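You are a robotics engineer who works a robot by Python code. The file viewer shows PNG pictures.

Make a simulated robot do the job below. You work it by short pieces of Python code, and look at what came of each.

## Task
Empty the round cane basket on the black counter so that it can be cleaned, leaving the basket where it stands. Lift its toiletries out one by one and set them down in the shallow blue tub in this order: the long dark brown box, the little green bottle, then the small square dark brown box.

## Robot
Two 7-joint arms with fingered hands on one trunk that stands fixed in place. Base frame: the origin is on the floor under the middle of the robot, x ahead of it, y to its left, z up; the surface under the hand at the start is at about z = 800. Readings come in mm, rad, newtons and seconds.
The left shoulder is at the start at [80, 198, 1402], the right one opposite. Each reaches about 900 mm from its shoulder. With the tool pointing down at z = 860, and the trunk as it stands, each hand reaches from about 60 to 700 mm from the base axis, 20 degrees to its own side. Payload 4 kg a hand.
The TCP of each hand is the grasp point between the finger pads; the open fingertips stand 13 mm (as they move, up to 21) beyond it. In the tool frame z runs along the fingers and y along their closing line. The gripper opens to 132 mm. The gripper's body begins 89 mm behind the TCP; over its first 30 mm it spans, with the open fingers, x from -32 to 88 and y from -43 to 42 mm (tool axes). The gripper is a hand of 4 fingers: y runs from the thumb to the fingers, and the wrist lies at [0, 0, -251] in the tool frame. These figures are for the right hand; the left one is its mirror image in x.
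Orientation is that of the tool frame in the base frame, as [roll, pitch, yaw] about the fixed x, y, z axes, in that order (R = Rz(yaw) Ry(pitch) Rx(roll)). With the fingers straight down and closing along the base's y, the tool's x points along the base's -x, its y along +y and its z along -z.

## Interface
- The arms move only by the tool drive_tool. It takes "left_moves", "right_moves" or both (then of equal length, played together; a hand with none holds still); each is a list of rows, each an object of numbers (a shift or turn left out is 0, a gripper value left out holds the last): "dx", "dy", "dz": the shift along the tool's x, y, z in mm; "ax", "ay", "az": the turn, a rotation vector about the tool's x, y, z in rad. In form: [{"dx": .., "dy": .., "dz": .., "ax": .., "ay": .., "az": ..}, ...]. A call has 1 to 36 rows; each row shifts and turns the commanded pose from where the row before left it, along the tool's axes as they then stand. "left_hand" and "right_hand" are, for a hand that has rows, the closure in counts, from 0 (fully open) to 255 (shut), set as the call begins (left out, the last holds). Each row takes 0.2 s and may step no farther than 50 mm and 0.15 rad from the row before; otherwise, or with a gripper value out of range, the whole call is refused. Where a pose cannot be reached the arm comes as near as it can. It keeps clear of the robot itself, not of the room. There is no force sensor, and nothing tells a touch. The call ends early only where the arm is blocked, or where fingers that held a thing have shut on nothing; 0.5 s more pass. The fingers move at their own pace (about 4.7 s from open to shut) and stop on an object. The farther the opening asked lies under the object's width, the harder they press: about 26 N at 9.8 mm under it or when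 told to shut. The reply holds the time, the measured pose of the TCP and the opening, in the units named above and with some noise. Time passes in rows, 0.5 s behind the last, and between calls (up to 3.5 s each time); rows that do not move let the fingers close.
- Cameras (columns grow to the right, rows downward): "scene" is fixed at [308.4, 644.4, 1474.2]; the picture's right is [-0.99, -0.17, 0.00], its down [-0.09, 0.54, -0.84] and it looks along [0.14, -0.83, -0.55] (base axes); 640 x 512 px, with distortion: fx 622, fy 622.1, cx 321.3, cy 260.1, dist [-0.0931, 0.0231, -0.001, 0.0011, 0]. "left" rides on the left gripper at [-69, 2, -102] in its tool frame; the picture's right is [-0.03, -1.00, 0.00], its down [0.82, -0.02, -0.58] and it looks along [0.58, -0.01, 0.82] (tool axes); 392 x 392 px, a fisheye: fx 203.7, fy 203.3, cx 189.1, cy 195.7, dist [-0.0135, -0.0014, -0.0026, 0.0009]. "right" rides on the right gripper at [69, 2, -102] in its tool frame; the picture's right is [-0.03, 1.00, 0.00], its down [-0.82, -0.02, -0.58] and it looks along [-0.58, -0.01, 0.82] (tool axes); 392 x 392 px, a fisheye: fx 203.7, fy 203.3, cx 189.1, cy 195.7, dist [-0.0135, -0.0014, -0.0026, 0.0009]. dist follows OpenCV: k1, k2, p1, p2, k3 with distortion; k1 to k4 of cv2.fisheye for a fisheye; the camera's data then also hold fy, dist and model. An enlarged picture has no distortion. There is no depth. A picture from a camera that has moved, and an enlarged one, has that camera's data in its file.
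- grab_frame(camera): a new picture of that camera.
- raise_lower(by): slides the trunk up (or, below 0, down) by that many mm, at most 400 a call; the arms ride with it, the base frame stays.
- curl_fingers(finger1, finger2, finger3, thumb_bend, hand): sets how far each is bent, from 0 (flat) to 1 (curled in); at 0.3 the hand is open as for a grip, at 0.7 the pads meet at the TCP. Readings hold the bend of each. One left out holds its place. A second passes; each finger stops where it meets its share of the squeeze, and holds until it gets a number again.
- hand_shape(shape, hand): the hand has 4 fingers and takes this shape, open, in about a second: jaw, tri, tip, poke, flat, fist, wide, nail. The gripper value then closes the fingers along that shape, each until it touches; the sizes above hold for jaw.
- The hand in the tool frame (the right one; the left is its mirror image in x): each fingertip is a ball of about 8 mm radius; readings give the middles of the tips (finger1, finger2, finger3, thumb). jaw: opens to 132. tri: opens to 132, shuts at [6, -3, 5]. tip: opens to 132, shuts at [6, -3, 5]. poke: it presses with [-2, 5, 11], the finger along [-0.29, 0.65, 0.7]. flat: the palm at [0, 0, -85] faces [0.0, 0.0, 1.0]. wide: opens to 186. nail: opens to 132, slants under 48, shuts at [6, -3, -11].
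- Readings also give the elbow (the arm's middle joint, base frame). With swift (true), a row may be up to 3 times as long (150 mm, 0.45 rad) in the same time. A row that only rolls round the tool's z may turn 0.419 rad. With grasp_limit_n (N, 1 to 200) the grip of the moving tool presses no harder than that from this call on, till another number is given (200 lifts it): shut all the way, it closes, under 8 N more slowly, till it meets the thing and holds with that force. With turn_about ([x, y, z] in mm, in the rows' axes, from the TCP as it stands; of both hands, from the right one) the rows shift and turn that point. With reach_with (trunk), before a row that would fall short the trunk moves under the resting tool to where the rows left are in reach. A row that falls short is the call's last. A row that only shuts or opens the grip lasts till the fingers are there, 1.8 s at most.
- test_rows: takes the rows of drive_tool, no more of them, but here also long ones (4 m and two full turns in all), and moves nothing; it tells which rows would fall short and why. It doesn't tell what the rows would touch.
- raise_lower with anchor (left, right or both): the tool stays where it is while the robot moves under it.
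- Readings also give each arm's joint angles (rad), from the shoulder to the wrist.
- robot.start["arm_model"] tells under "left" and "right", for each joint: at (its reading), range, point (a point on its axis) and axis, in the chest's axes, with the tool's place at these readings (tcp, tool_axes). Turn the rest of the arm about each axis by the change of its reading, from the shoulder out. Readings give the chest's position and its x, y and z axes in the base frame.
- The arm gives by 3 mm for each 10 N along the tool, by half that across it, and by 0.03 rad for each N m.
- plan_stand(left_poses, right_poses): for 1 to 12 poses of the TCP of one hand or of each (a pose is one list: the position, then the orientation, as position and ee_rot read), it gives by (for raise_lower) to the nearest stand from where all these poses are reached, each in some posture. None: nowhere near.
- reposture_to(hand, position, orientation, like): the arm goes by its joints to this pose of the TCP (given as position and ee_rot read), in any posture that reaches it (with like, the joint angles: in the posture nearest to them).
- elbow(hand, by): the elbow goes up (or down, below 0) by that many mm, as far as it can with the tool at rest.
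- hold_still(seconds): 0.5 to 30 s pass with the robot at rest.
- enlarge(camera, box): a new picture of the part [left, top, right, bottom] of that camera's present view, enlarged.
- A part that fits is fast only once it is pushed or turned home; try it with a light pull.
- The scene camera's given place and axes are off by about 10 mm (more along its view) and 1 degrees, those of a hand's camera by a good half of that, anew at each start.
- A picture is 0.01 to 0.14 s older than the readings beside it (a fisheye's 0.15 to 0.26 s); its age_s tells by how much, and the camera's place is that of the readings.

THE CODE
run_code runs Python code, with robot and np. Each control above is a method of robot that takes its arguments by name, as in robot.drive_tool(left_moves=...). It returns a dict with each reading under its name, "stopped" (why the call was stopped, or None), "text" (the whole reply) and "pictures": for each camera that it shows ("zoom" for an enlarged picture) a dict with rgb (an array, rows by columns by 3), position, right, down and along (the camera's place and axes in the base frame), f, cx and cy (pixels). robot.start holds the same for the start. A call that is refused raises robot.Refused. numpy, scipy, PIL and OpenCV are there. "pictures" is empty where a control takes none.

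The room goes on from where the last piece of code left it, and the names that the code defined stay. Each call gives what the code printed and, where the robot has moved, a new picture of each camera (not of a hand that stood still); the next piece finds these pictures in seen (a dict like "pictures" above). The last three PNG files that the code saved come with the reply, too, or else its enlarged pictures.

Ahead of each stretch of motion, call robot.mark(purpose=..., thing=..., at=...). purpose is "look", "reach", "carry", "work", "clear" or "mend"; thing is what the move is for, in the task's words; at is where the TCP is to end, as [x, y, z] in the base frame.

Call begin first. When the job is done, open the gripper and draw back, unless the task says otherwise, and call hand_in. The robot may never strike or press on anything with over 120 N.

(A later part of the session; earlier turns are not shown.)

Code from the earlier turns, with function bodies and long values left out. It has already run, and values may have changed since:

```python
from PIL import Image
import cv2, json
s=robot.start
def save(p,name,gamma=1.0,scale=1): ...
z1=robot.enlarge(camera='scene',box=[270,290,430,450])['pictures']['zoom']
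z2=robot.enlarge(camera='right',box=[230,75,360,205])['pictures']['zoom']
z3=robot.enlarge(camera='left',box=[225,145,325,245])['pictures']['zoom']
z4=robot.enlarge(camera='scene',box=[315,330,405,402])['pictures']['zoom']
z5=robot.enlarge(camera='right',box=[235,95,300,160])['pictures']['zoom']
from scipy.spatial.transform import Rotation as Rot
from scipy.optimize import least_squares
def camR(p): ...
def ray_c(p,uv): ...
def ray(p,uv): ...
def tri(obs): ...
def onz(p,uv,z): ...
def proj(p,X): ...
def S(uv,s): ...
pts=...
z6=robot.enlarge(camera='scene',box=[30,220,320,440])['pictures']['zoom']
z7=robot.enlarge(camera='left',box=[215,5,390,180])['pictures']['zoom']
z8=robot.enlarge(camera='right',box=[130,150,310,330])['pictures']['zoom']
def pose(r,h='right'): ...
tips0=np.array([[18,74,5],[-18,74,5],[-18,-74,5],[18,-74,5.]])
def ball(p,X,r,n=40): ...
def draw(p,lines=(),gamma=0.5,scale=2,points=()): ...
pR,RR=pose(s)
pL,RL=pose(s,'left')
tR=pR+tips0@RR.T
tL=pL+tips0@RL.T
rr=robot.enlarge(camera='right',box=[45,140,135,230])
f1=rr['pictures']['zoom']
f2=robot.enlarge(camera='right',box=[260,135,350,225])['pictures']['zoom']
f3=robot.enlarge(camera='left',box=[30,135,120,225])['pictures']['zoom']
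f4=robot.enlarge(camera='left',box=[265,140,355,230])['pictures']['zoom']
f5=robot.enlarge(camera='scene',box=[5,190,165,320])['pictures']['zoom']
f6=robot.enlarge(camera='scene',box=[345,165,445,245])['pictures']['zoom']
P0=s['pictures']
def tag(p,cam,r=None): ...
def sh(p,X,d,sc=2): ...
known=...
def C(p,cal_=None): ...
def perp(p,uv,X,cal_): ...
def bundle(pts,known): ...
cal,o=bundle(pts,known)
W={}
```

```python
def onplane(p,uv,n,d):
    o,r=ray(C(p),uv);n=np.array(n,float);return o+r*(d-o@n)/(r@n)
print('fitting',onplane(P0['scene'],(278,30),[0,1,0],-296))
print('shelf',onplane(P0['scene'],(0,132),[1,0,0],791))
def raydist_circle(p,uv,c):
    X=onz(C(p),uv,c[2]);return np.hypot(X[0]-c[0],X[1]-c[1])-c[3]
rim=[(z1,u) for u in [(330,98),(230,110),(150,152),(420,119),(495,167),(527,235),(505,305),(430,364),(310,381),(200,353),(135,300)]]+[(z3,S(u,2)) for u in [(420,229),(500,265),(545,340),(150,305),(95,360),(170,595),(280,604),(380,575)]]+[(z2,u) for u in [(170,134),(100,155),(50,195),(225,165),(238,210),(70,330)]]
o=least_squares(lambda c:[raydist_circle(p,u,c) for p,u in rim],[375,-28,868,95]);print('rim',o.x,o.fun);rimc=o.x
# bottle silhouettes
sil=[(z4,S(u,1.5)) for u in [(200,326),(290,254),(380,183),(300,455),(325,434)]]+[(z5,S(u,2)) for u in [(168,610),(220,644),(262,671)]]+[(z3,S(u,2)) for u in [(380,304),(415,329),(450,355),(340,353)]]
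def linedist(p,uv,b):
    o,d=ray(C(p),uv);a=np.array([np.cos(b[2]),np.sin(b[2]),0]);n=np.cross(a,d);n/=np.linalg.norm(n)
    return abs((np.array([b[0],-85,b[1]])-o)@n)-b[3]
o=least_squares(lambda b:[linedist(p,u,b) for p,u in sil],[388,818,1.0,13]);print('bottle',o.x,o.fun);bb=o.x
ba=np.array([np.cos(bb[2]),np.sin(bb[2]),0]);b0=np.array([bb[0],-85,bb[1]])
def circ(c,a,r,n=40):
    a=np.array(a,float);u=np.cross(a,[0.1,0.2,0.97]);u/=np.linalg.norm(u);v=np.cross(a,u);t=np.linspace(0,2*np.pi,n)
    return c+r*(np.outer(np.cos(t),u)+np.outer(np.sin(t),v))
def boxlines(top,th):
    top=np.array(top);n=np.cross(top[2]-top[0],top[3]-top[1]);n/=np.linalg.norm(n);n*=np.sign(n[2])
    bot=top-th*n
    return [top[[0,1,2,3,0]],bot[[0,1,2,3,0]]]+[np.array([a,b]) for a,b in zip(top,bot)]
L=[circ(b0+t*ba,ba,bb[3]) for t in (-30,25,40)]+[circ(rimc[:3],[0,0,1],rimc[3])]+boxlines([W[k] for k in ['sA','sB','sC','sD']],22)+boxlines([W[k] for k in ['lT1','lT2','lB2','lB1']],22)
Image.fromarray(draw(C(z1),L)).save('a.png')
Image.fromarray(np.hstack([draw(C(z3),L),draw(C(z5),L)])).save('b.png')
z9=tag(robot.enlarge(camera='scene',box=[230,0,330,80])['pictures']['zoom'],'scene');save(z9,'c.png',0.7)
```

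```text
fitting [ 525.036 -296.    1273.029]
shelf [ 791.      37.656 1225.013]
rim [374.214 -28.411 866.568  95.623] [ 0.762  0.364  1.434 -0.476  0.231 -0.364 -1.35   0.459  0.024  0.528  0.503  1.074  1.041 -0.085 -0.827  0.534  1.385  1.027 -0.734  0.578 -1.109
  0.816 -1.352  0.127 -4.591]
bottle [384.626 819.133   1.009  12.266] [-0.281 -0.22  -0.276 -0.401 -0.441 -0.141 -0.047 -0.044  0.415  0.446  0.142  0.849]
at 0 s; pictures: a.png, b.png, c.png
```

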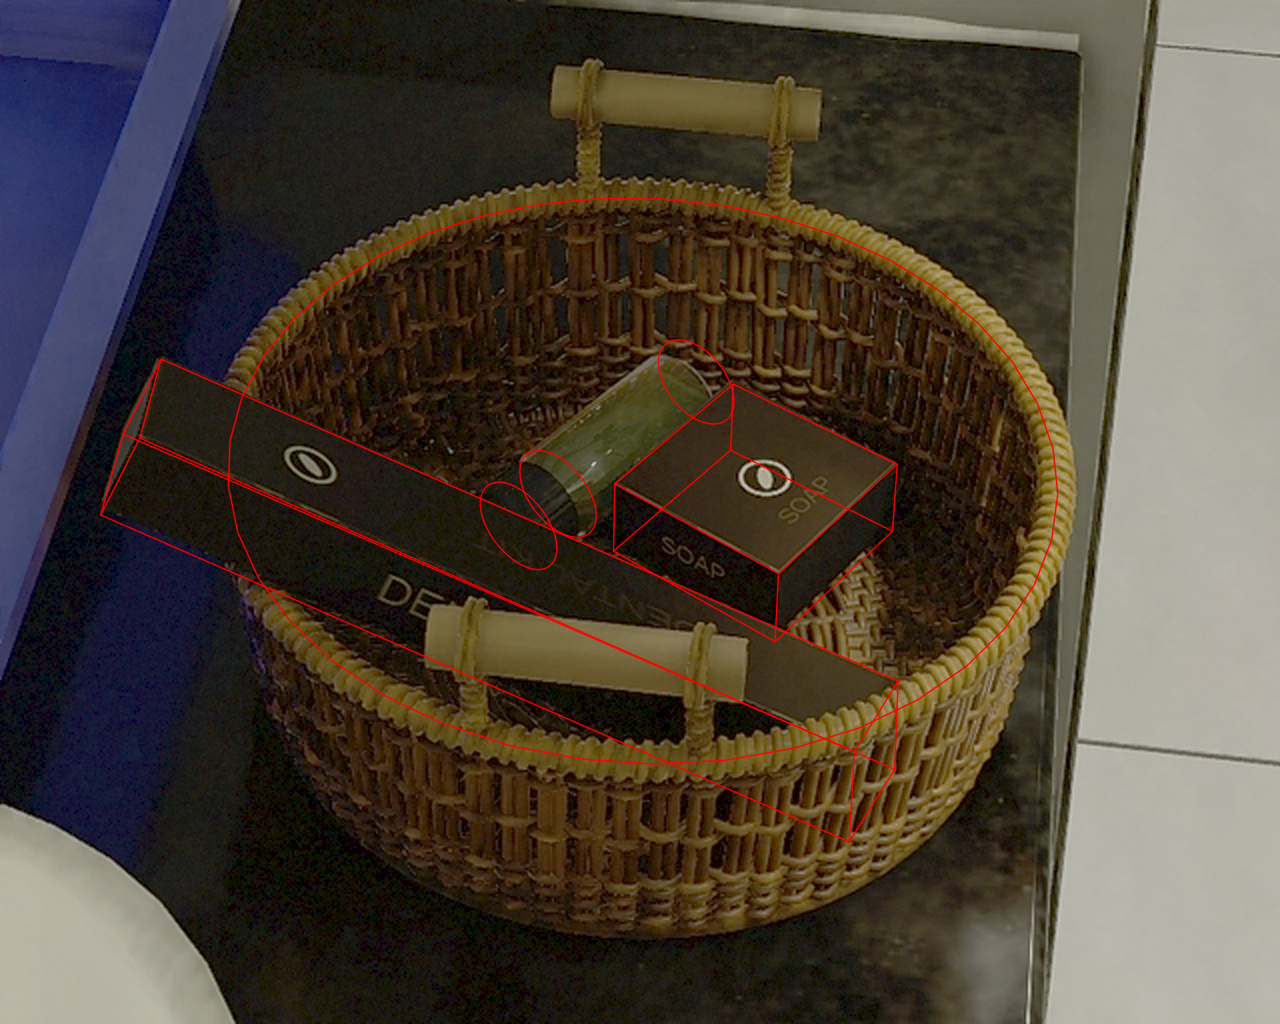

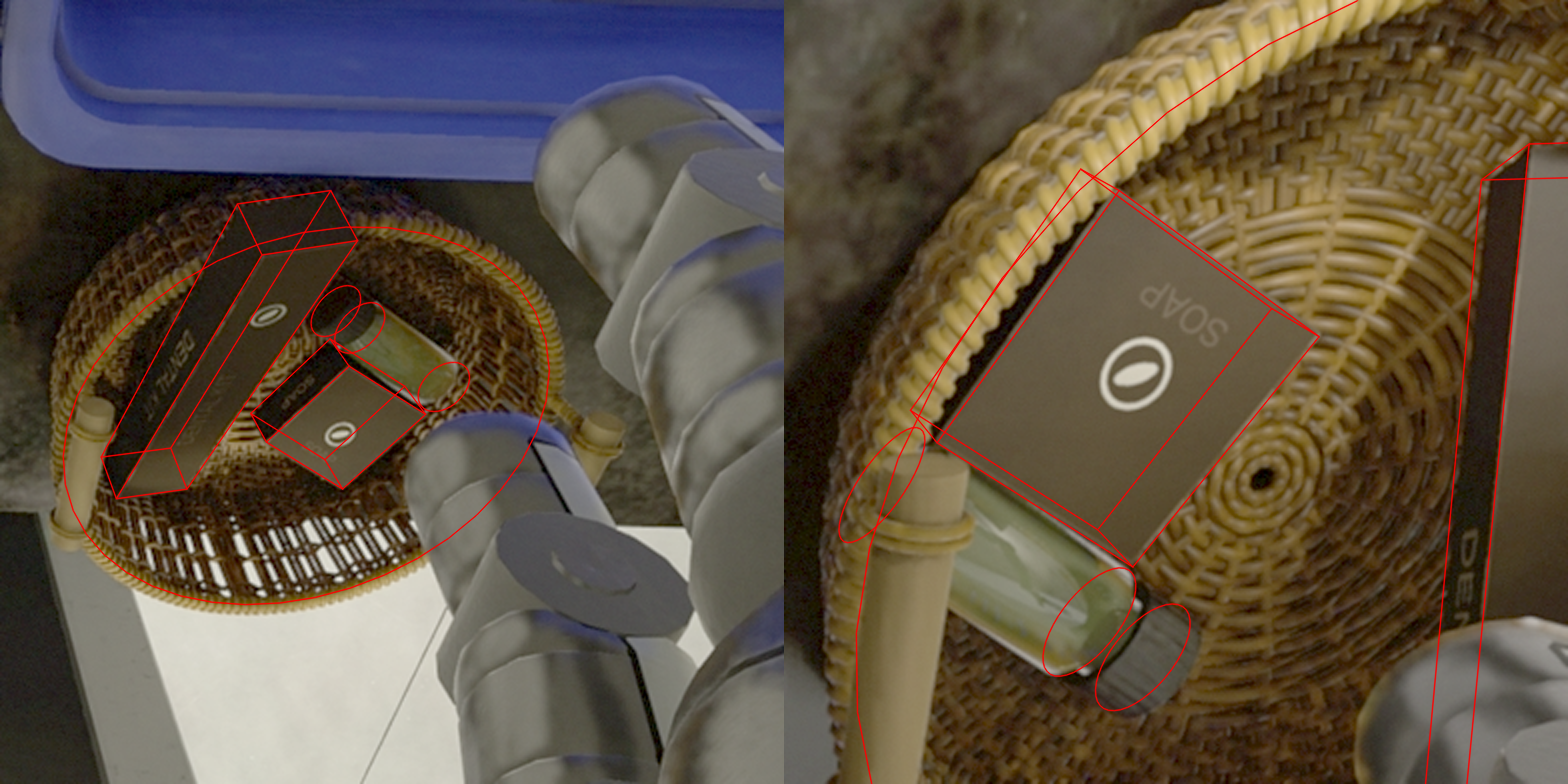

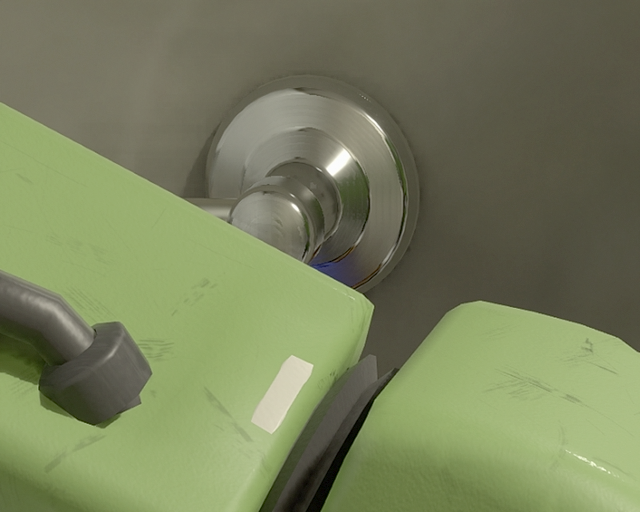

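```python
for z in (870,880,890):
    print(z,'near edge x', onz(C(z6),S((800,415),1.5),z), onz(C(z3),S((300,172),2),z), onz(C(z8),S((400,213),2),z))
    print(z,'far edge x', onz(C(z6),S((230,316),1.5),z), onz(C(z7),S((400,333),2),z), onz(C(z8),S((400,482),2),z))
    print(z,'+y edge', onz(C(z6),S((170,593),1.5),z), onz(C(z7),S((70,490),2),z),'-y edge',onz(C(z6),S((640,113),1.5),z), onz(C(z7),S((540,556),2),z),onz(C(z8),S((145,340),2),z))
print('floor',[onz(C(z6),S(u,1.5),803) for u in [(445,270),(255,565),(500,255),(795,282)]])
print('floor',[onz(C(z7),S(u,2),803) for u in [(110,430),(430,446),(445,485),(325,692),(70,688)]])
top=np.array([W[k] for k in ['lT1','lT2','lB2','lB1']])
la=top[0]+top[1]-top[2]-top[3];print('len',np.linalg.norm(la)/2);la/=np.linalg.norm(la)
ly=top[1]+top[2]-top[0]-top[3];print('wid',np.linalg.norm(ly)/2,ly@la);ly-=la*(ly@la);ly/=np.linalg.norm(ly)
ln=np.cross(la,ly);lc=top.mean(0)-10.5*ln;print(lc,la,ly,ln)
Rg1=np.array([-la,ly,-ln]).T
def Rdown(deg): return Rot.from_euler('z',deg,degrees=True).as_matrix()@np.diag([-1.,1,-1])
def P6(p,R): return [float(v) for v in list(p)+list(Rot.from_matrix(R).as_euler('xyz'))]
for ps in ([P6(lc,Rg1)],[P6([680,-110,825],Rdown(90))],[P6([650,-110,825],Rdown(90))],[P6([413,-40,824],Rdown(58))],[P6([350,-69,828],Rdown(58))],[P6([680,-110,825],Rdown(90)),P6([350,-69,960],Rdown(58)),P6(lc+[0,0,120],Rg1)]):
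    print(robot.plan_stand(right_poses=ps)['text'])
z9=tag(robot.enlarge(camera='scene',box=[0,0,160,170])['pictures']['zoom'],'scene');save(z9,'c.png',0.7)
z10=tag(robot.enlarge(camera='right',box=[320,250,391,360])['pictures']['zoom'],'right');save(z10,'b.png',0.7,2)
```

```text
870 near edge x [498.993 -50.57  870.   ] [491.642   5.152 870.   ] [ 510.041 -115.096  870.   ]
870 far edge x [800.052 -81.299 870.   ] [794.654 -92.497 870.   ] [812.938 -79.453 870.   ]
870 +y edge [736.776 103.074 870.   ] [707.48  114.357 870.   ] -y edge [ 652.145 -301.09   870.   ] [ 677.057 -297.645  870.   ] [ 620.948 -279.625  870.   ]
880 near edge x [495.906 -39.125 880.   ] [496.149   9.849 880.   ] [ 501.675 -118.067  880.   ]
880 far edge x [792.064 -69.355 880.   ] [791.508 -85.333 880.   ] [794.488 -83.61  880.   ]
880 +y edge [729.818 112.018 880.   ] [706.535 116.296 880.   ] -y edge [ 646.564 -285.567  880.   ] [ 676.881 -285.299  880.   ] [ 608.89  -277.119  880.   ]
890 near edge x [492.818 -27.681 890.   ] [500.657  14.547 890.   ] [ 493.308 -121.039  890.   ]
890 far edge x [784.076 -57.41  890.   ] [788.361 -78.169 890.   ] [776.038 -87.768 890.   ]
890 +y edge [722.86  120.962 890.   ] [705.591 118.235 890.   ] -y edge [ 640.984 -270.045  890.   ] [ 676.704 -272.952  890.   ] [ 596.831 -274.614  890.   ]
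floor [array([ 750.834, -221.192,  803.   ]), array([752.199,  19.728, 803.   ]), array([ 724.592, -240.214,  803.   ]), array([ 548.537, -240.727,  803.   ])]
floor [array([754.588,  73.894, 803.   ]), array([ 753.388, -211.213,  803.   ]), array([ 728.224, -244.184,  803.   ]), array([ 536.9  , -242.906,  803.   ]), array([531.566,  67.763, 803.   ])]
len 185.19687253770698
wid 34.69182114624049 2.136599980985589
[399.514  12.184 856.736] [0.914 0.003 0.405] [-0.085  0.979  0.185] [-0.396 -0.203  0.895]
by: 0.0
by: -300.0
by: -300.0
by: 0.0
by: 0.0
by: None
at 0 s; pictures: scene, c.png, b.png
```

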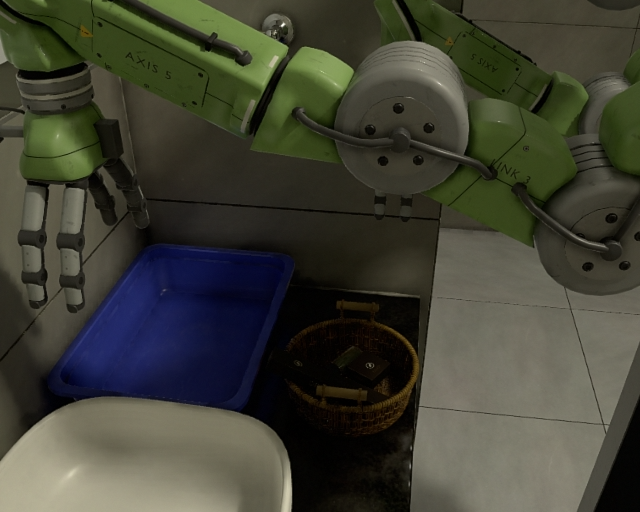

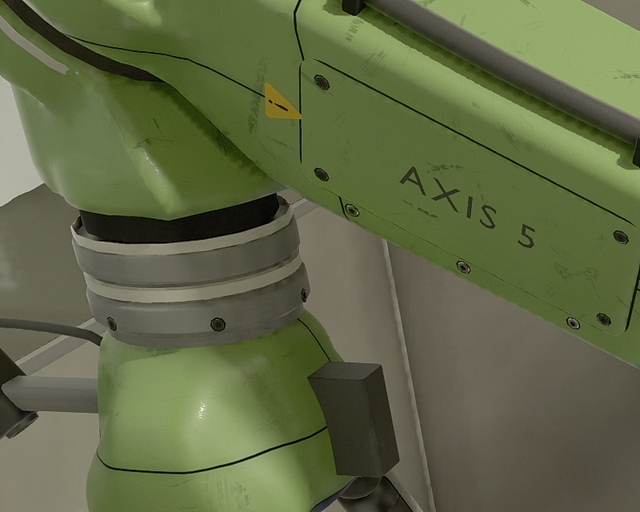

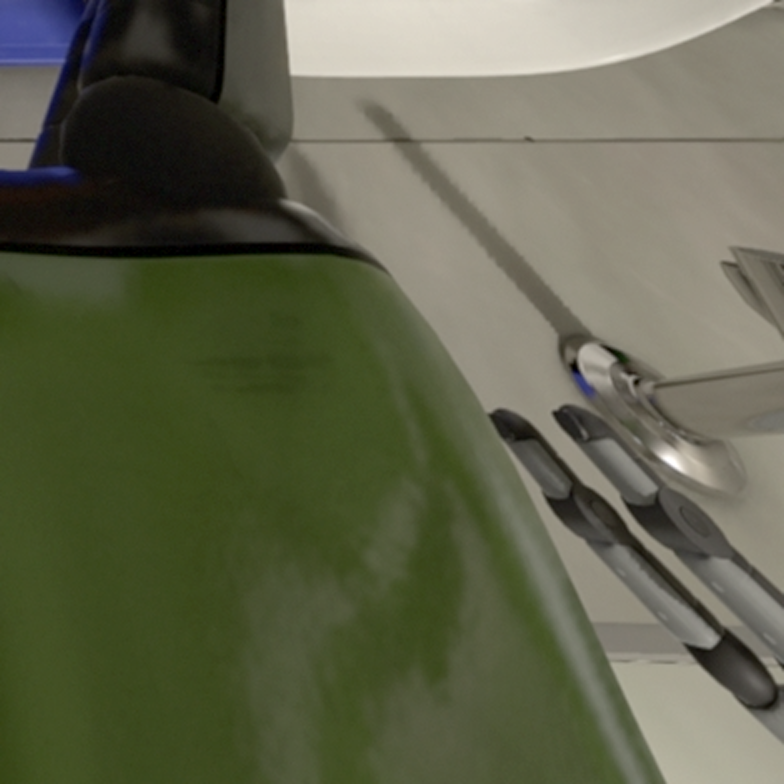

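```python
def rows_between(poses):
    out=[]
    for (p0,R0),(p1,R1) in zip(poses[:-1],poses[1:]):
        d=R0.T@(np.array(p1,float)-p0);a=Rot.from_matrix(R0.T@R1).as_rotvec()
        out.append(dict(zip(['dx','dy','dz','ax','ay','az'],[float(v) for v in list(d)+list(a)])))
    return out
A=lambda *v:np.array(v,float)
g1=lc-8*la+8*ln
def test(ps):
    r=robot.test_rows(right_moves=rows_between(ps));return r['text']
base=[(pR,RR),(g1+90*ln,Rg1),(g1,Rg1),(g1+A(0,0,100),Rg1)]
print(test(base))
for p,y in [((633,-150),0),((640,-90),90),((620,-90),90),((660,-90),90),((630,-110),58),((590,-20),58),((590,20),58),((590,-170),58)]:
    print(p,y,test(base+[(A(*p,940),Rdown(y)),(A(*p,823),Rdown(y))]))
```

```text
every row is in reach
right fingertips at the last pose, as now bent (base frame): [[367.0, 83.0, 964.0], [400.0, 83.0, 978.0], [412.0, -62.0, 951.0], [379.0, -62.0, 936.0]]
(633, -150) 0 every row is in reach
right fingertips at the last pose, as now bent (base frame): [[614.0, -77.0, 820.0], [650.0, -77.0, 820.0], [650.0, -225.0, 820.0], [614.0, -225.0, 820.0]]
(640, -90) 90 right hand would fall short: row 5 (row 5: the arm is stretched; short by 14.0 mm and 0.0 rad; the last pose is in reach with the trunk moved by -150.0 mm; with reach_with the robot looks for a place from which the rows are in reach)
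right fingertips at the last pose, as now bent (base frame): [[565.0, -109.0, 820.0], [565.0, -73.0, 820.0], [713.0, -73.0, 820.0], [713.0, -109.0, 820.0]]
(620, -90) 90 every row is in reach
right fingertips at the last pose, as now bent (base frame): [[545.0, -109.0, 820.0], [545.0, -73.0, 820.0], [693.0, -73.0, 820.0], [693.0, -109.0, 820.0]]
(660, -90) 90 right hand would fall short: row 5 (row 5: the arm is stretched; short by 50.0 mm and 0.0 rad; the last pose is in reach with the trunk moved by -200.0 mm; with reach_with the robot looks for a place from which the rows are in reach)
right fingertips at the last pose, as now bent (base frame): [[585.0, -109.0, 820.0], [585.0, -73.0, 820.0], [733.0, -73.0, 820.0], [733.0, -109.0, 820.0]]
(630, -110) 58 every row is in reach
right fingertips at the last pose, as now bent (base frame): [[557.0, -87.0, 820.0], [576.0, -56.0, 820.0], [701.0, -135.0, 820.0], [682.0, -165.0, 820.0]]
(590, -20) 58 every row is in reach
right fingertips at the last pose, as now bent (base frame): [[517.0, 3.0, 819.0], [536.0, 34.0, 819.0], [661.0, -45.0, 820.0], [642.0, -75.0, 820.0]]
(590, 20) 58 every row is in reach
right fingertips at the last pose, as now bent (base frame): [[517.0, 43.0, 819.0], [536.0, 74.0, 819.0], [661.0, -5.0, 820.0], [642.0, -35.0, 820.0]]
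(590, -170) 58 every row is in reach
right fingertips at the last pose, as now bent (base frame): [[517.0, -147.0, 820.0], [536.0, -116.0, 820.0], [661.0, -195.0, 820.0], [642.0, -225.0, 820.0]]
at 0 s; pictures: scene
```

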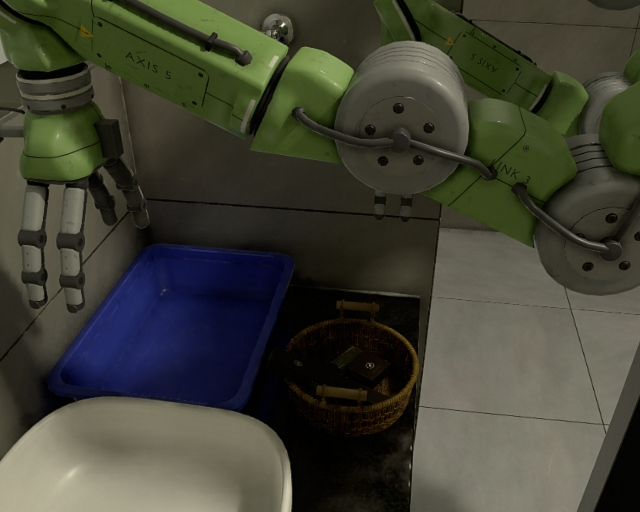

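```python
from scipy.spatial.transform import Slerp
cur=[pR.copy(),Rdown(0)]
def make_path(wps,n,blend=30,start=None):
    """polyline through wps with rounded corners, eased in time"""
    ps=[start or (cur[0],cur[1])]+[(np.array(p,float),R) for p,R in wps]
    Pp=np.array([p for p,_ in ps]);R0=ps[0][1]
    V=np.array([Rot.from_matrix(R0.T@R).as_rotvec() for _,R in ps])
    d=np.maximum(np.linalg.norm(np.diff(Pp,axis=0),axis=1),300*np.linalg.norm(np.diff(V,axis=0),axis=1))+1e-6
    u=np.r_[0,np.cumsum(d)];Q=np.hstack([Pp,V])
    f=lambda x:np.array([np.interp(x,u,Q[:,j]) for j in range(6)]).T
    t=(np.arange(n)+.5)/n;w=np.minimum(1,np.minimum(t,1-t)/.28);w=np.sin(w*np.pi/2);ss=np.cumsum(w)/w.sum()*u[-1]
    out=[ps[0]]
    for x in ss:
        b=max(0,min(blend,x,u[-1]-x));q=f(np.linspace(x-b,x+b,21)).mean(0)
        out.append((q[:3],R0@Rot.from_rotvec(q[3:]).as_matrix()))
    return out
def report(r):
    p,R=pose(r)
    print('stopped',r['stopped'],'| t',r['clock'],'| pos',p,'err',p-cur[0],'rot err',Rot.from_matrix(R@cur[1].T).as_rotvec(),'| width',r['right_width'])
    print(' tips',r['right_fingertips'],'bend',r['right_bend'],'\n q',r['right_joint angles'],'elbow',r['right_elbow'],'chest',r['chest position'])
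def go(wps,n,hand=None,blend=30,dry=False,**kw):
    global last
    path=make_path(wps,n,blend);rows=rows_between(path)
    ms=max(np.linalg.norm([r[k] for k in ('dx','dy','dz')]) for r in rows);mr=max(np.linalg.norm([r[k] for k in ('ax','ay','az')]) for r in rows)
    t=robot.test_rows(right_moves=rows)['text'].split('\n')[0];print('max step',round(ms,1),round(mr,3),t)
    if dry: return path
    assert t.startswith('every row')
    if hand is not None: kw['right_hand']=hand
    r=robot.drive_tool(right_moves=rows,**kw);cur[0],cur[1]=path[-1];last=r;report(r);return r
def zoom(cam,box): return tag(robot.enlarge(camera=cam,box=[int(v) for v in box])['pictures']['zoom'],cam)
g1=lc-9*la+8*ln
pre=g1+70*ln
robot.mark(purpose='reach',thing='the long dark brown box',at=[float(v) for v in g1])
r=go([(g1+115*ln,Rg1),(pre,Rg1)],14,hand=168,blend=40)
```

```text
max step 23.4 0.05 every row is in reach
stopped None | t 3.8 | pos [360.3  -4.4 923.5] err [-0.064 -0.718  0.578] rot err [-0.001 -0.001  0.001] | width 44.3
 tips [[17.8, 29.7, 5.8], [-17.5, 29.2, 4.8], [-17.5, -30.1, 5.1], [19.0, -30.7, 5.3]] bend [0.57, 0.57, 0.57, 0.57] 
 q [-0.674, -0.497, 0.332, 2.082, 2.508, 1.758, 1.642] elbow [23.9, -243.0, 1080.9] chest [1.8, 0.4, 1399.1]
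at 4 s; pictures: scene, right
```

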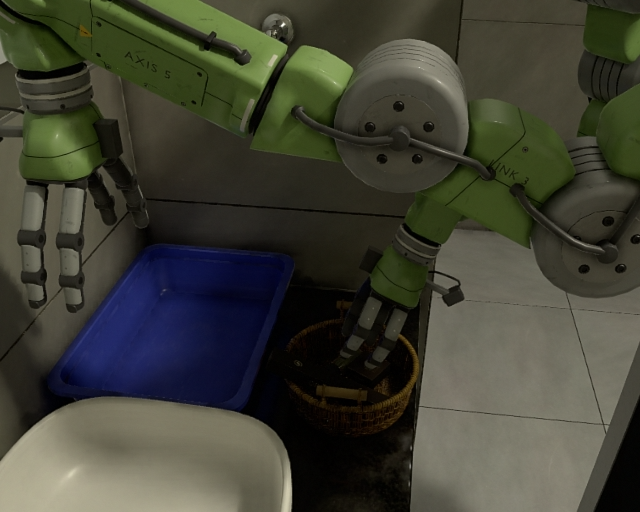

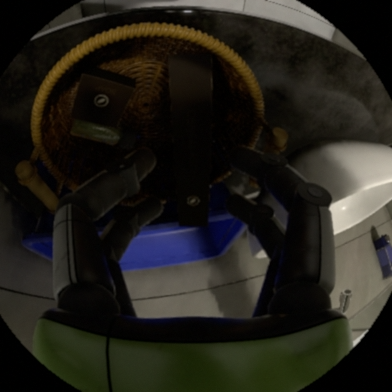

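```python
r1=last;p1,R1=cur[0].copy(),cur[1].copy()
g_s=zoom('scene',[310,260,470,410]);g_r=zoom('right',[60,40,260,240]);g_l=zoom('left',[205,150,325,270]);g_r2=zoom('right',[215,125,345,255])
L=[circ(b0+t*ba,ba,bb[3]) for t in (-26,28,42)]+boxlines([W[k] for k in ['sA','sB','sC','sD']],21)+boxlines(top,21)
Image.fromarray(draw(C(g_s),[],scale=2)).save('a.png')
Image.fromarray(np.hstack([draw(C(g_r),L),draw(C(g_r2),[])])).save('b.png')
Image.fromarray(draw(C(g_l),[],scale=2.5)).save('c.png')
```

```text
at 4 s; pictures: a.png, b.png, c.png
```

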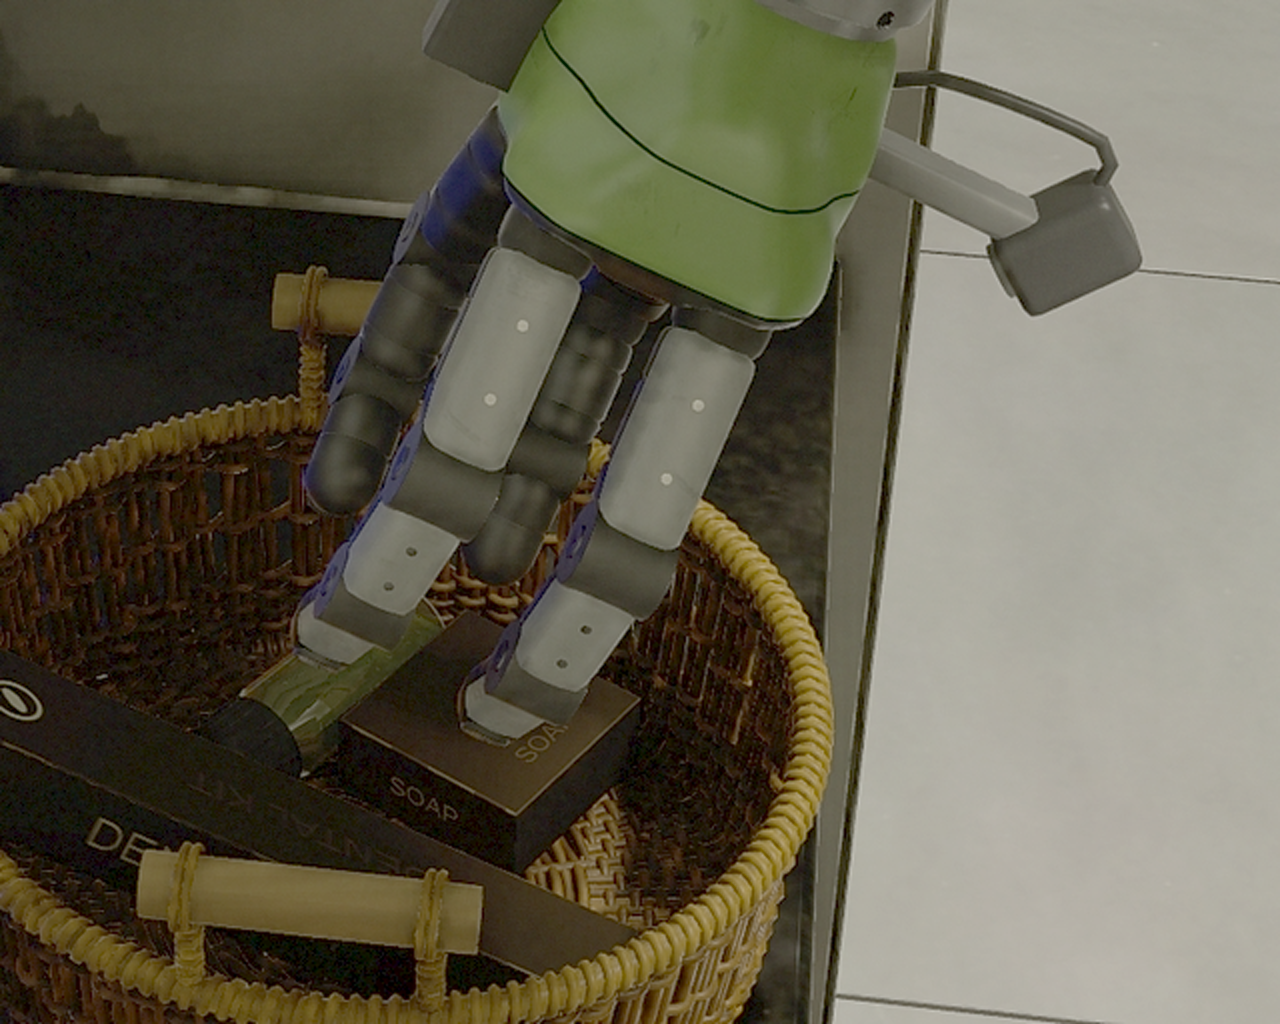

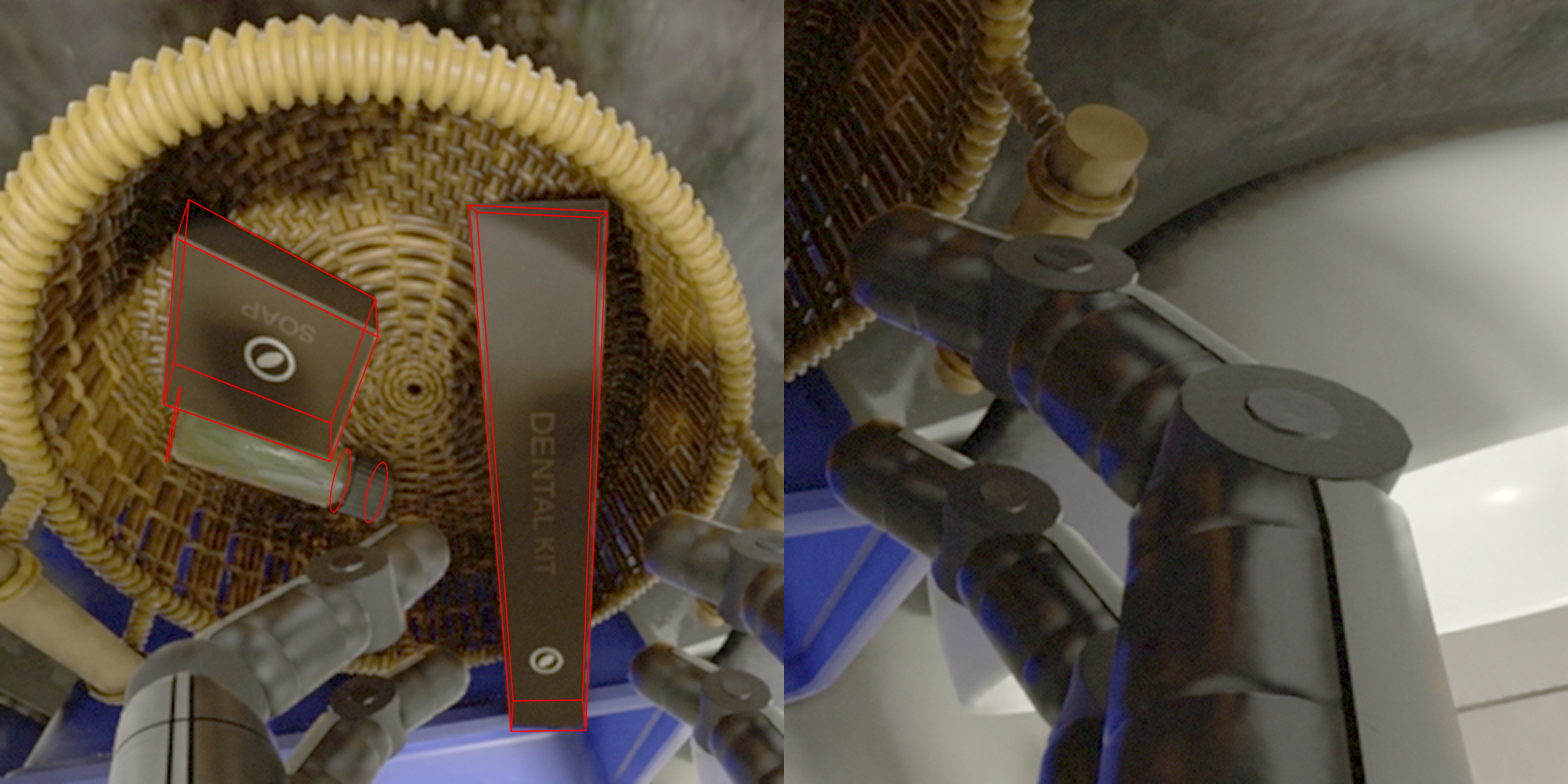

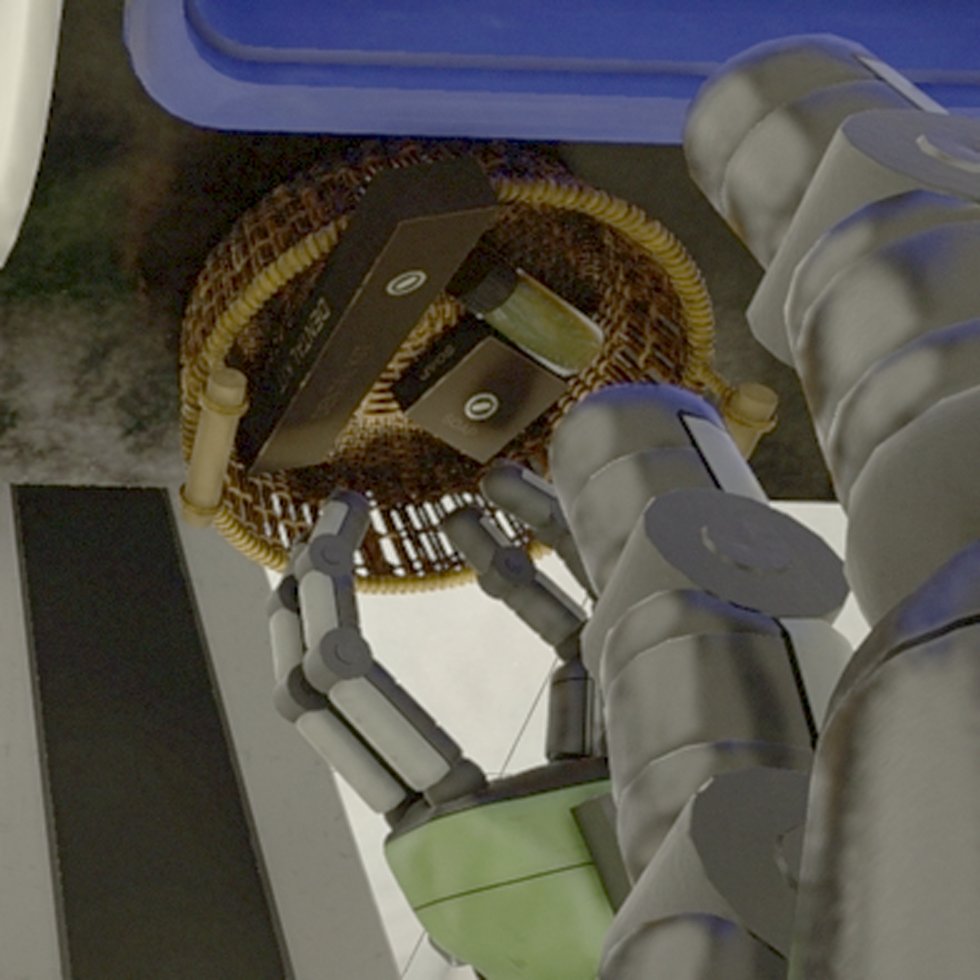

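```python
def intool(p,uv,x,pp,RR_):
    X=onplane(p,uv,RR_[:,0],RR_[:,0]@pp+x);return RR_.T@(X-pp)
print('f1 distal',intool(g_r2,S((278,257),2),27.5,p1,R1),'mid',intool(g_r2,S((507,410),2),28,p1,R1),'edge',intool(g_r2,S((628,445),2),27.5,p1,R1),intool(g_r2,S((352,275),2),27,p1,R1))
print('f2 distal',intool(g_l,S((337,553),2.5),-27.5,p1,R1),'mid',intool(g_l,S((345,654),2.5),-28,p1,R1))
print('f3 distal',intool(g_l,S((513,566),2.5),-27.5,p1,R1))
print('open f1 distal',intool(f2,S((1195-784,310),2),27.5,pR,RR),'mid',intool(f2,S((1306-784,520),2),28,pR,RR))
print('nail',intool(g_s,S((487,738),2),18,p1,R1))
hole,e=tri([(C(g_r),S((414,389),2)),(C(z5),S((479,477),2))]);print('hole',hole,e)
```

```text
f1 distal [ 27.5    43.603 -12.91 ] mid [ 28.     51.433 -45.193] edge [ 27.5    58.784 -49.738] [ 27.     50.552 -16.973]
f2 distal [-27.5    43.342 -12.311] mid [-28.     53.535 -45.924]
f3 distal [-27.5   -13.482 -27.293]
open f1 distal [ 27.5    68.751 -18.032] mid [ 28.     57.629 -48.903]
nail [18.    36.84   9.221]
hole [374.191 -28.027 803.279] [0.123 0.123]
at 4 s; pictures: none, as the robot has not moved
```

```python
from scipy.optimize import fsolve
def chain(ytip):
    def fk(a):
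        an=[a[0],a[0]-a[1],a[0]-1.55*a[1]];P=[np.array([32,-89.])]
        for l,t in zip((48.3,33.3,22.6),an):P.append(P[-1]+l*np.array([np.sin(t),np.cos(t)]))
        return np.array(P)
    return fk(fsolve(lambda a:fk(a)[-1]-[ytip,5],[.45,.6]))
print(chain(30),chain(74),chain(19))
def handpts(p,R,w):
    ws=np.ones(4)*np.array(w);out=[];rad=[];nm=[]
    for i,(x,sg) in enumerate([(18,1),(-18,1),(-18,-1),(18,-1)]):
        c=chain(ws[i]/2+8);rr=[10.5,10,9.3,8.3]
        for j in range(3):
            for t in np.linspace(0,1,8):
                q=c[j]*(1-t)+c[j+1]*t;out.append([x,sg*q[0],q[1]]);rad.append(rr[j]*(1-t)+rr[j+1]*t);nm.append(f'f{i}.{j+t:.1f}')
    out.append([74,2,-108]);rad.append(19);nm.append('cam')
    return p+np.array(out)@R.T,np.array(rad),nm
def segd(X,a,b):
    a=np.array(a,float);b=np.array(b,float);t=np.clip((X-a)@(b-a)/((b-a)@(b-a)),0,1);return np.linalg.norm(X-a-np.outer(t,b-a),axis=1)
bc=A(374.2,-28.2)
prof=[(0,804),(68,804),(79,808),(85,816),(89,832),(93,862)]
def basket_clear(X,rad,nm):
    rz=np.c_[np.linalg.norm(X[:,:2]-bc,axis=1),X[:,2]]
    D={'rim':np.linalg.norm(rz-[95.6,866.6],axis=1)-4.8,
       'wall':np.min([segd(rz,a,b) for a,b in zip(prof[:-1],prof[1:])],0),
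       'handle':np.min([segd(X,(342,y,897.5),(408,y,897.5))-7 for y in (67.5,-124)]+[segd(X,(x,y,866),(x,y,897))-4 for x in (351,398) for y in (67,-123)],0)}
    return {k:(round(float((d-rad).min()),1),nm[int(np.argmin(d-rad))]) for k,d in D.items()}
for sft in (-4,-9,-14):
  for roll in (0,5,8):
    Rg=Rot.from_rotvec(la*np.radians(roll)).as_matrix()@Rg1
    g=lc+sft*la-5*Rg[:,2]
    print(sft,roll,basket_clear(*handpts(g,Rg,44)),basket_clear(*handpts(g-15*Rg[:,2],Rg,44)))
L=[circ(A(*bc,z),[0,0,1],r_,80) for r_,z in prof[1:]]
Image.fromarray(draw(C(z1),L)).save('a.png')
Image.fromarray(np.hstack([draw(C(g_r),L),draw(C(z3),L)])).save('b.png')
```

```text
[[ 32.    -89.   ]
 [ 52.308 -45.177]
 [ 43.63  -13.028]
 [ 30.      5.   ]] [[ 32.    -89.   ]
 [ 58.406 -48.557]
 [ 69.417 -17.13 ]
 [ 74.      5.   ]] [[ 32.    -89.   ]
 [ 46.163 -42.823]
 [ 34.159 -11.762]
 [ 19.      5.   ]]
-4 0 {'rim': (2.8, 'f0.2.0'), 'wall': (7.4, 'f0.2.1'), 'handle': (-2.3, 'f0.1.1')} {'rim': (11.5, 'f0.2.3'), 'wall': (16.6, 'f0.2.6'), 'handle': (1.9, 'f0.1.6')}
-4 5 {'rim': (5.6, 'f1.3.0'), 'wall': (9.4, 'f1.3.0'), 'handle': (2.5, 'f1.1.7')} {'rim': (15.3, 'f0.2.4'), 'wall': (19.9, 'f0.2.7'), 'handle': (6.9, 'f0.1.7')}
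-4 8 {'rim': (6.6, 'f1.3.0'), 'wall': (10.7, 'f1.3.0'), 'handle': (4.4, 'f1.1.9')} {'rim': (17.5, 'f0.2.6'), 'wall': (21.8, 'f0.2.7'), 'handle': (9.7, 'f0.1.9')}
-9 0 {'rim': (1.8, 'f0.2.0'), 'wall': (5.9, 'f0.2.0'), 'handle': (-2.4, 'f0.1.0')} {'rim': (9.9, 'f0.2.1'), 'wall': (15.0, 'f0.2.4'), 'handle': (1.8, 'f0.1.4')}
-9 5 {'rim': (4.8, 'f0.2.0'), 'wall': (9.3, 'f0.2.1'), 'handle': (2.5, 'f1.1.7')} {'rim': (13.7, 'f0.2.3'), 'wall': (18.4, 'f0.2.6'), 'handle': (6.9, 'f1.2.0')}
-9 8 {'rim': (6.8, 'f0.2.0'), 'wall': (11.2, 'f0.2.3'), 'handle': (4.6, 'f1.1.7')} {'rim': (15.9, 'f0.2.4'), 'wall': (20.4, 'f0.2.7'), 'handle': (9.5, 'f1.2.0')}
-14 0 {'rim': (0.8, 'f0.2.0'), 'wall': (4.3, 'f0.2.0'), 'handle': (-2.6, 'f0.1.0')} {'rim': (7.9, 'f0.2.1'), 'wall': (13.1, 'f0.2.4'), 'handle': (1.6, 'f0.1.4')}
-14 5 {'rim': (3.5, 'f0.2.0'), 'wall': (7.7, 'f0.2.0'), 'handle': (2.5, 'f1.1.6')} {'rim': (11.8, 'f0.2.3'), 'wall': (16.6, 'f0.2.4'), 'handle': (6.8, 'f1.2.0')}
-14 8 {'rim': (5.3, 'f0.2.0'), 'wall': (9.6, 'f0.2.1'), 'handle': (4.6, 'f1.1.7')} {'rim': (14.0, 'f0.2.3'), 'wall': (18.6, 'f0.2.6'), 'handle': (9.2, 'f1.2.0')}
at 4 s; pictures: a.png, b.png
```

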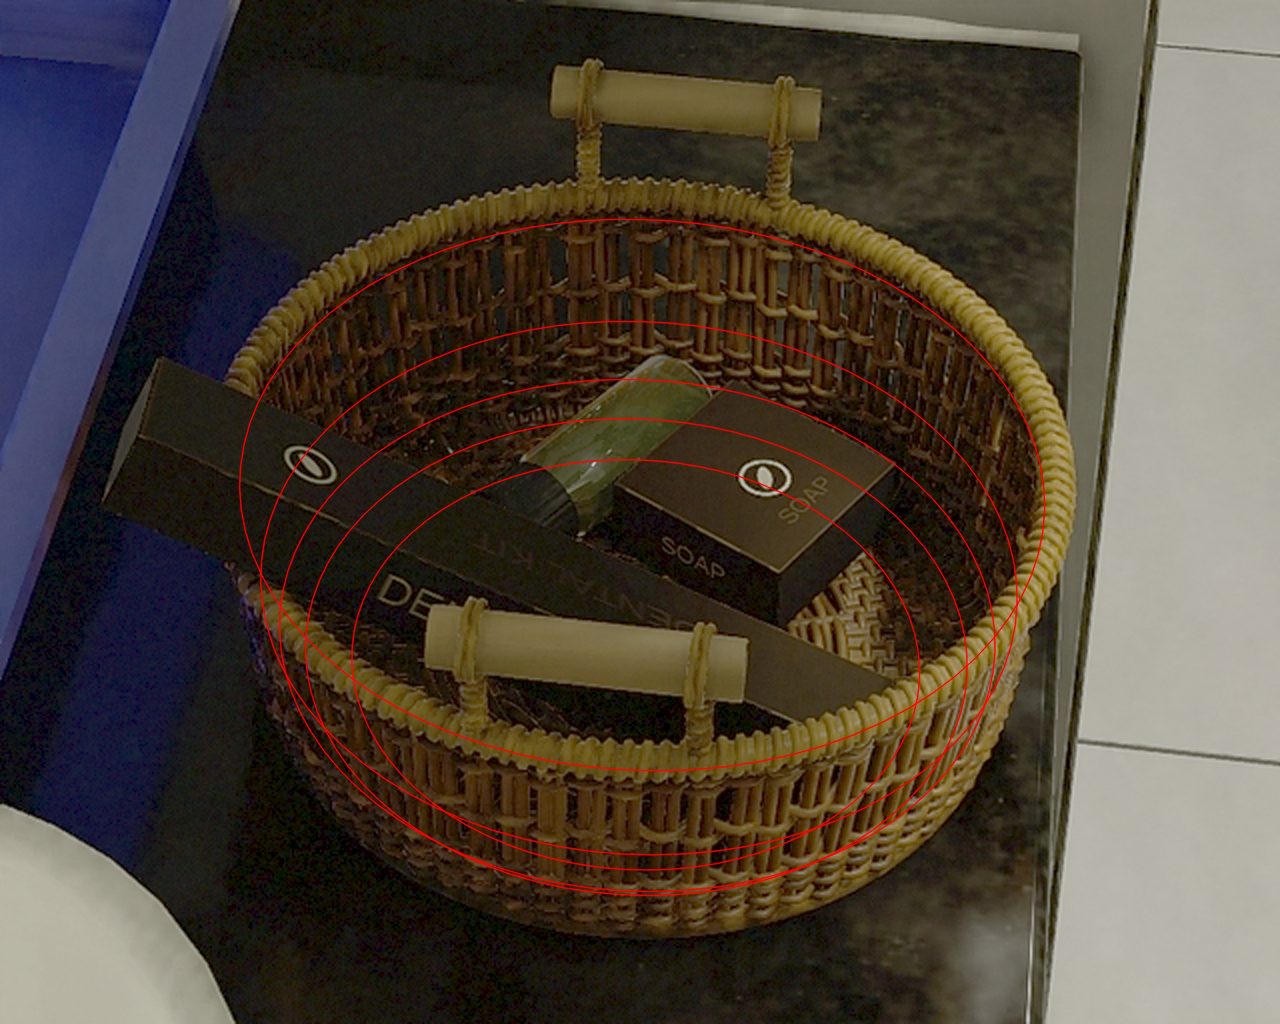

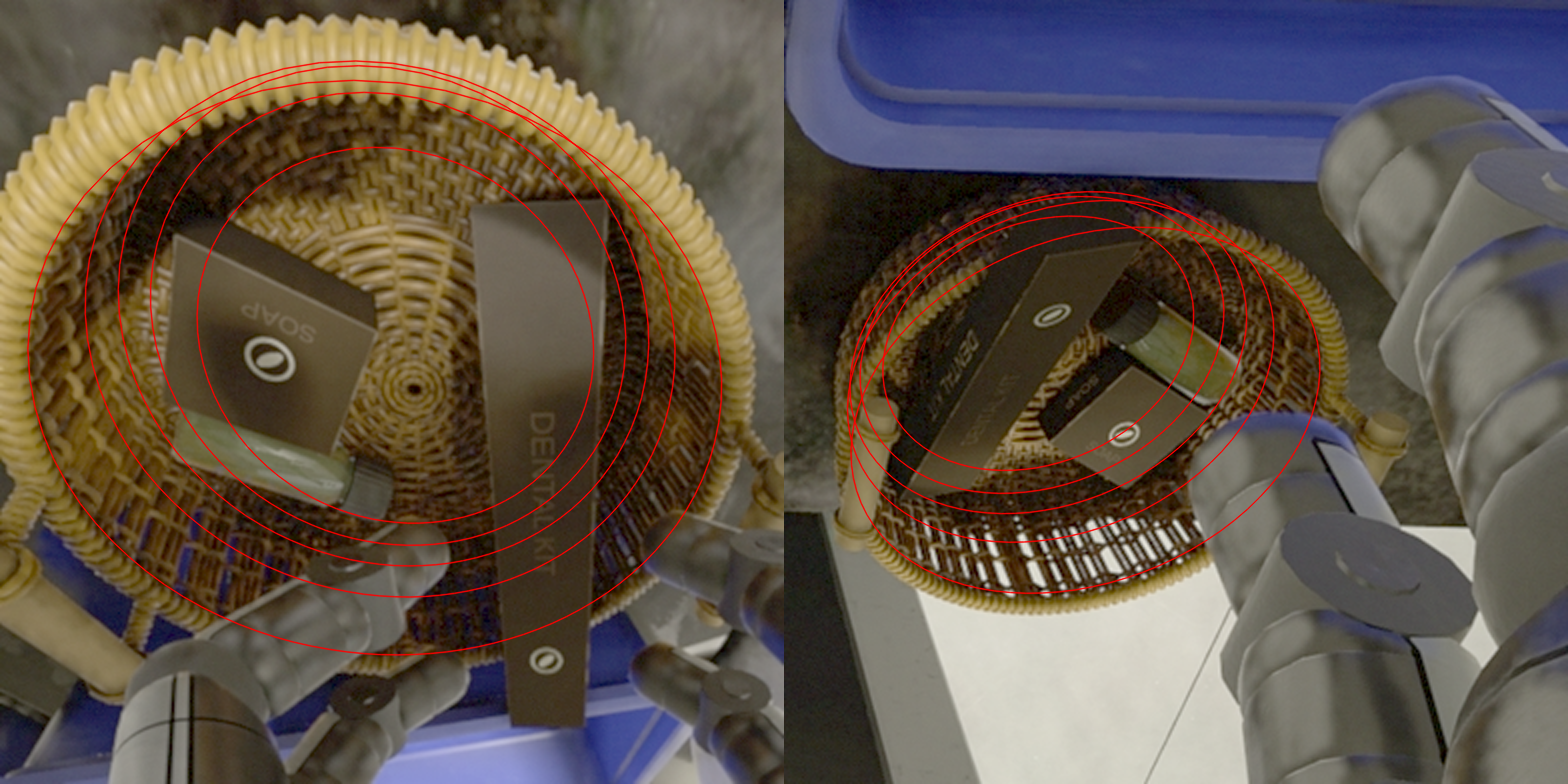

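```python
Rg=Rot.from_rotvec(la*np.radians(7)).as_matrix()@Rg1
g=lc-4*la-5*Rg[:,2]+0.5*ln
robot.mark(purpose='reach',thing='the long dark brown box',at=[float(v) for v in g])
r=go([(g,Rg)],8)
def grip(v,n=1,**kw):
    global last
    r=robot.drive_tool(right_moves=[{'dx':0.0}]*n,right_hand=v,**kw);last=r;report(r);return r
if r['stopped'] is None and np.linalg.norm(pose(r)[0]-g)<3:
    r=grip(255,grasp_limit_n=14)
g_s=zoom('scene',[260,280,440,440]);g_r=zoom('right',[110,60,290,270]);g_l=zoom('left',[215,145,325,255])
L=boxlines(top,21)
Image.fromarray(draw(C(g_s),L,scale=1.5)).save('a.png')
Image.fromarray(np.hstack([draw(C(g_r),L),draw(C(g_l),L)])).save('b.png')
```

```text
max step 11.3 0.019 every row is in reach
stopped None | t 5.7 | pos [393.2   9.8 861.2] err [-0.543 -0.666  1.308] rot err [ 0.    -0.003  0.003] | width 44.3
 tips [[17.8, 29.7, 5.8], [-17.5, 29.2, 4.8], [-17.5, -30.1, 5.1], [19.0, -30.7, 5.3]] bend [0.57, 0.57, 0.57, 0.57] 
 q [-0.532, -0.386, 0.202, 1.897, 2.826, 1.415, 1.614] elbow [28.6, -227.0, 1071.6] chest [2.0, 0.4, 1399.1]
stopped None | t 7.1 | pos [392.9   9.8 861.6] err [-0.843 -0.666  1.708] rot err [ 0.    -0.003  0.003] | width 29.8
 tips [[18.2, 22.0, 5.0], [-17.7, 22.5, 4.7], [-18.4, -21.9, 4.9], [18.3, -22.3, 5.0]] bend [0.62, 0.62, 0.62, 0.61] 
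 q [-0.534, -0.387, 0.204, 1.899, 2.826, 1.415, 1.613] elbow [28.6, -227.0, 1071.6] chest [2.0, 0.3, 1399.1]
at 7 s; pictures: scene, right, a.png, b.png
```

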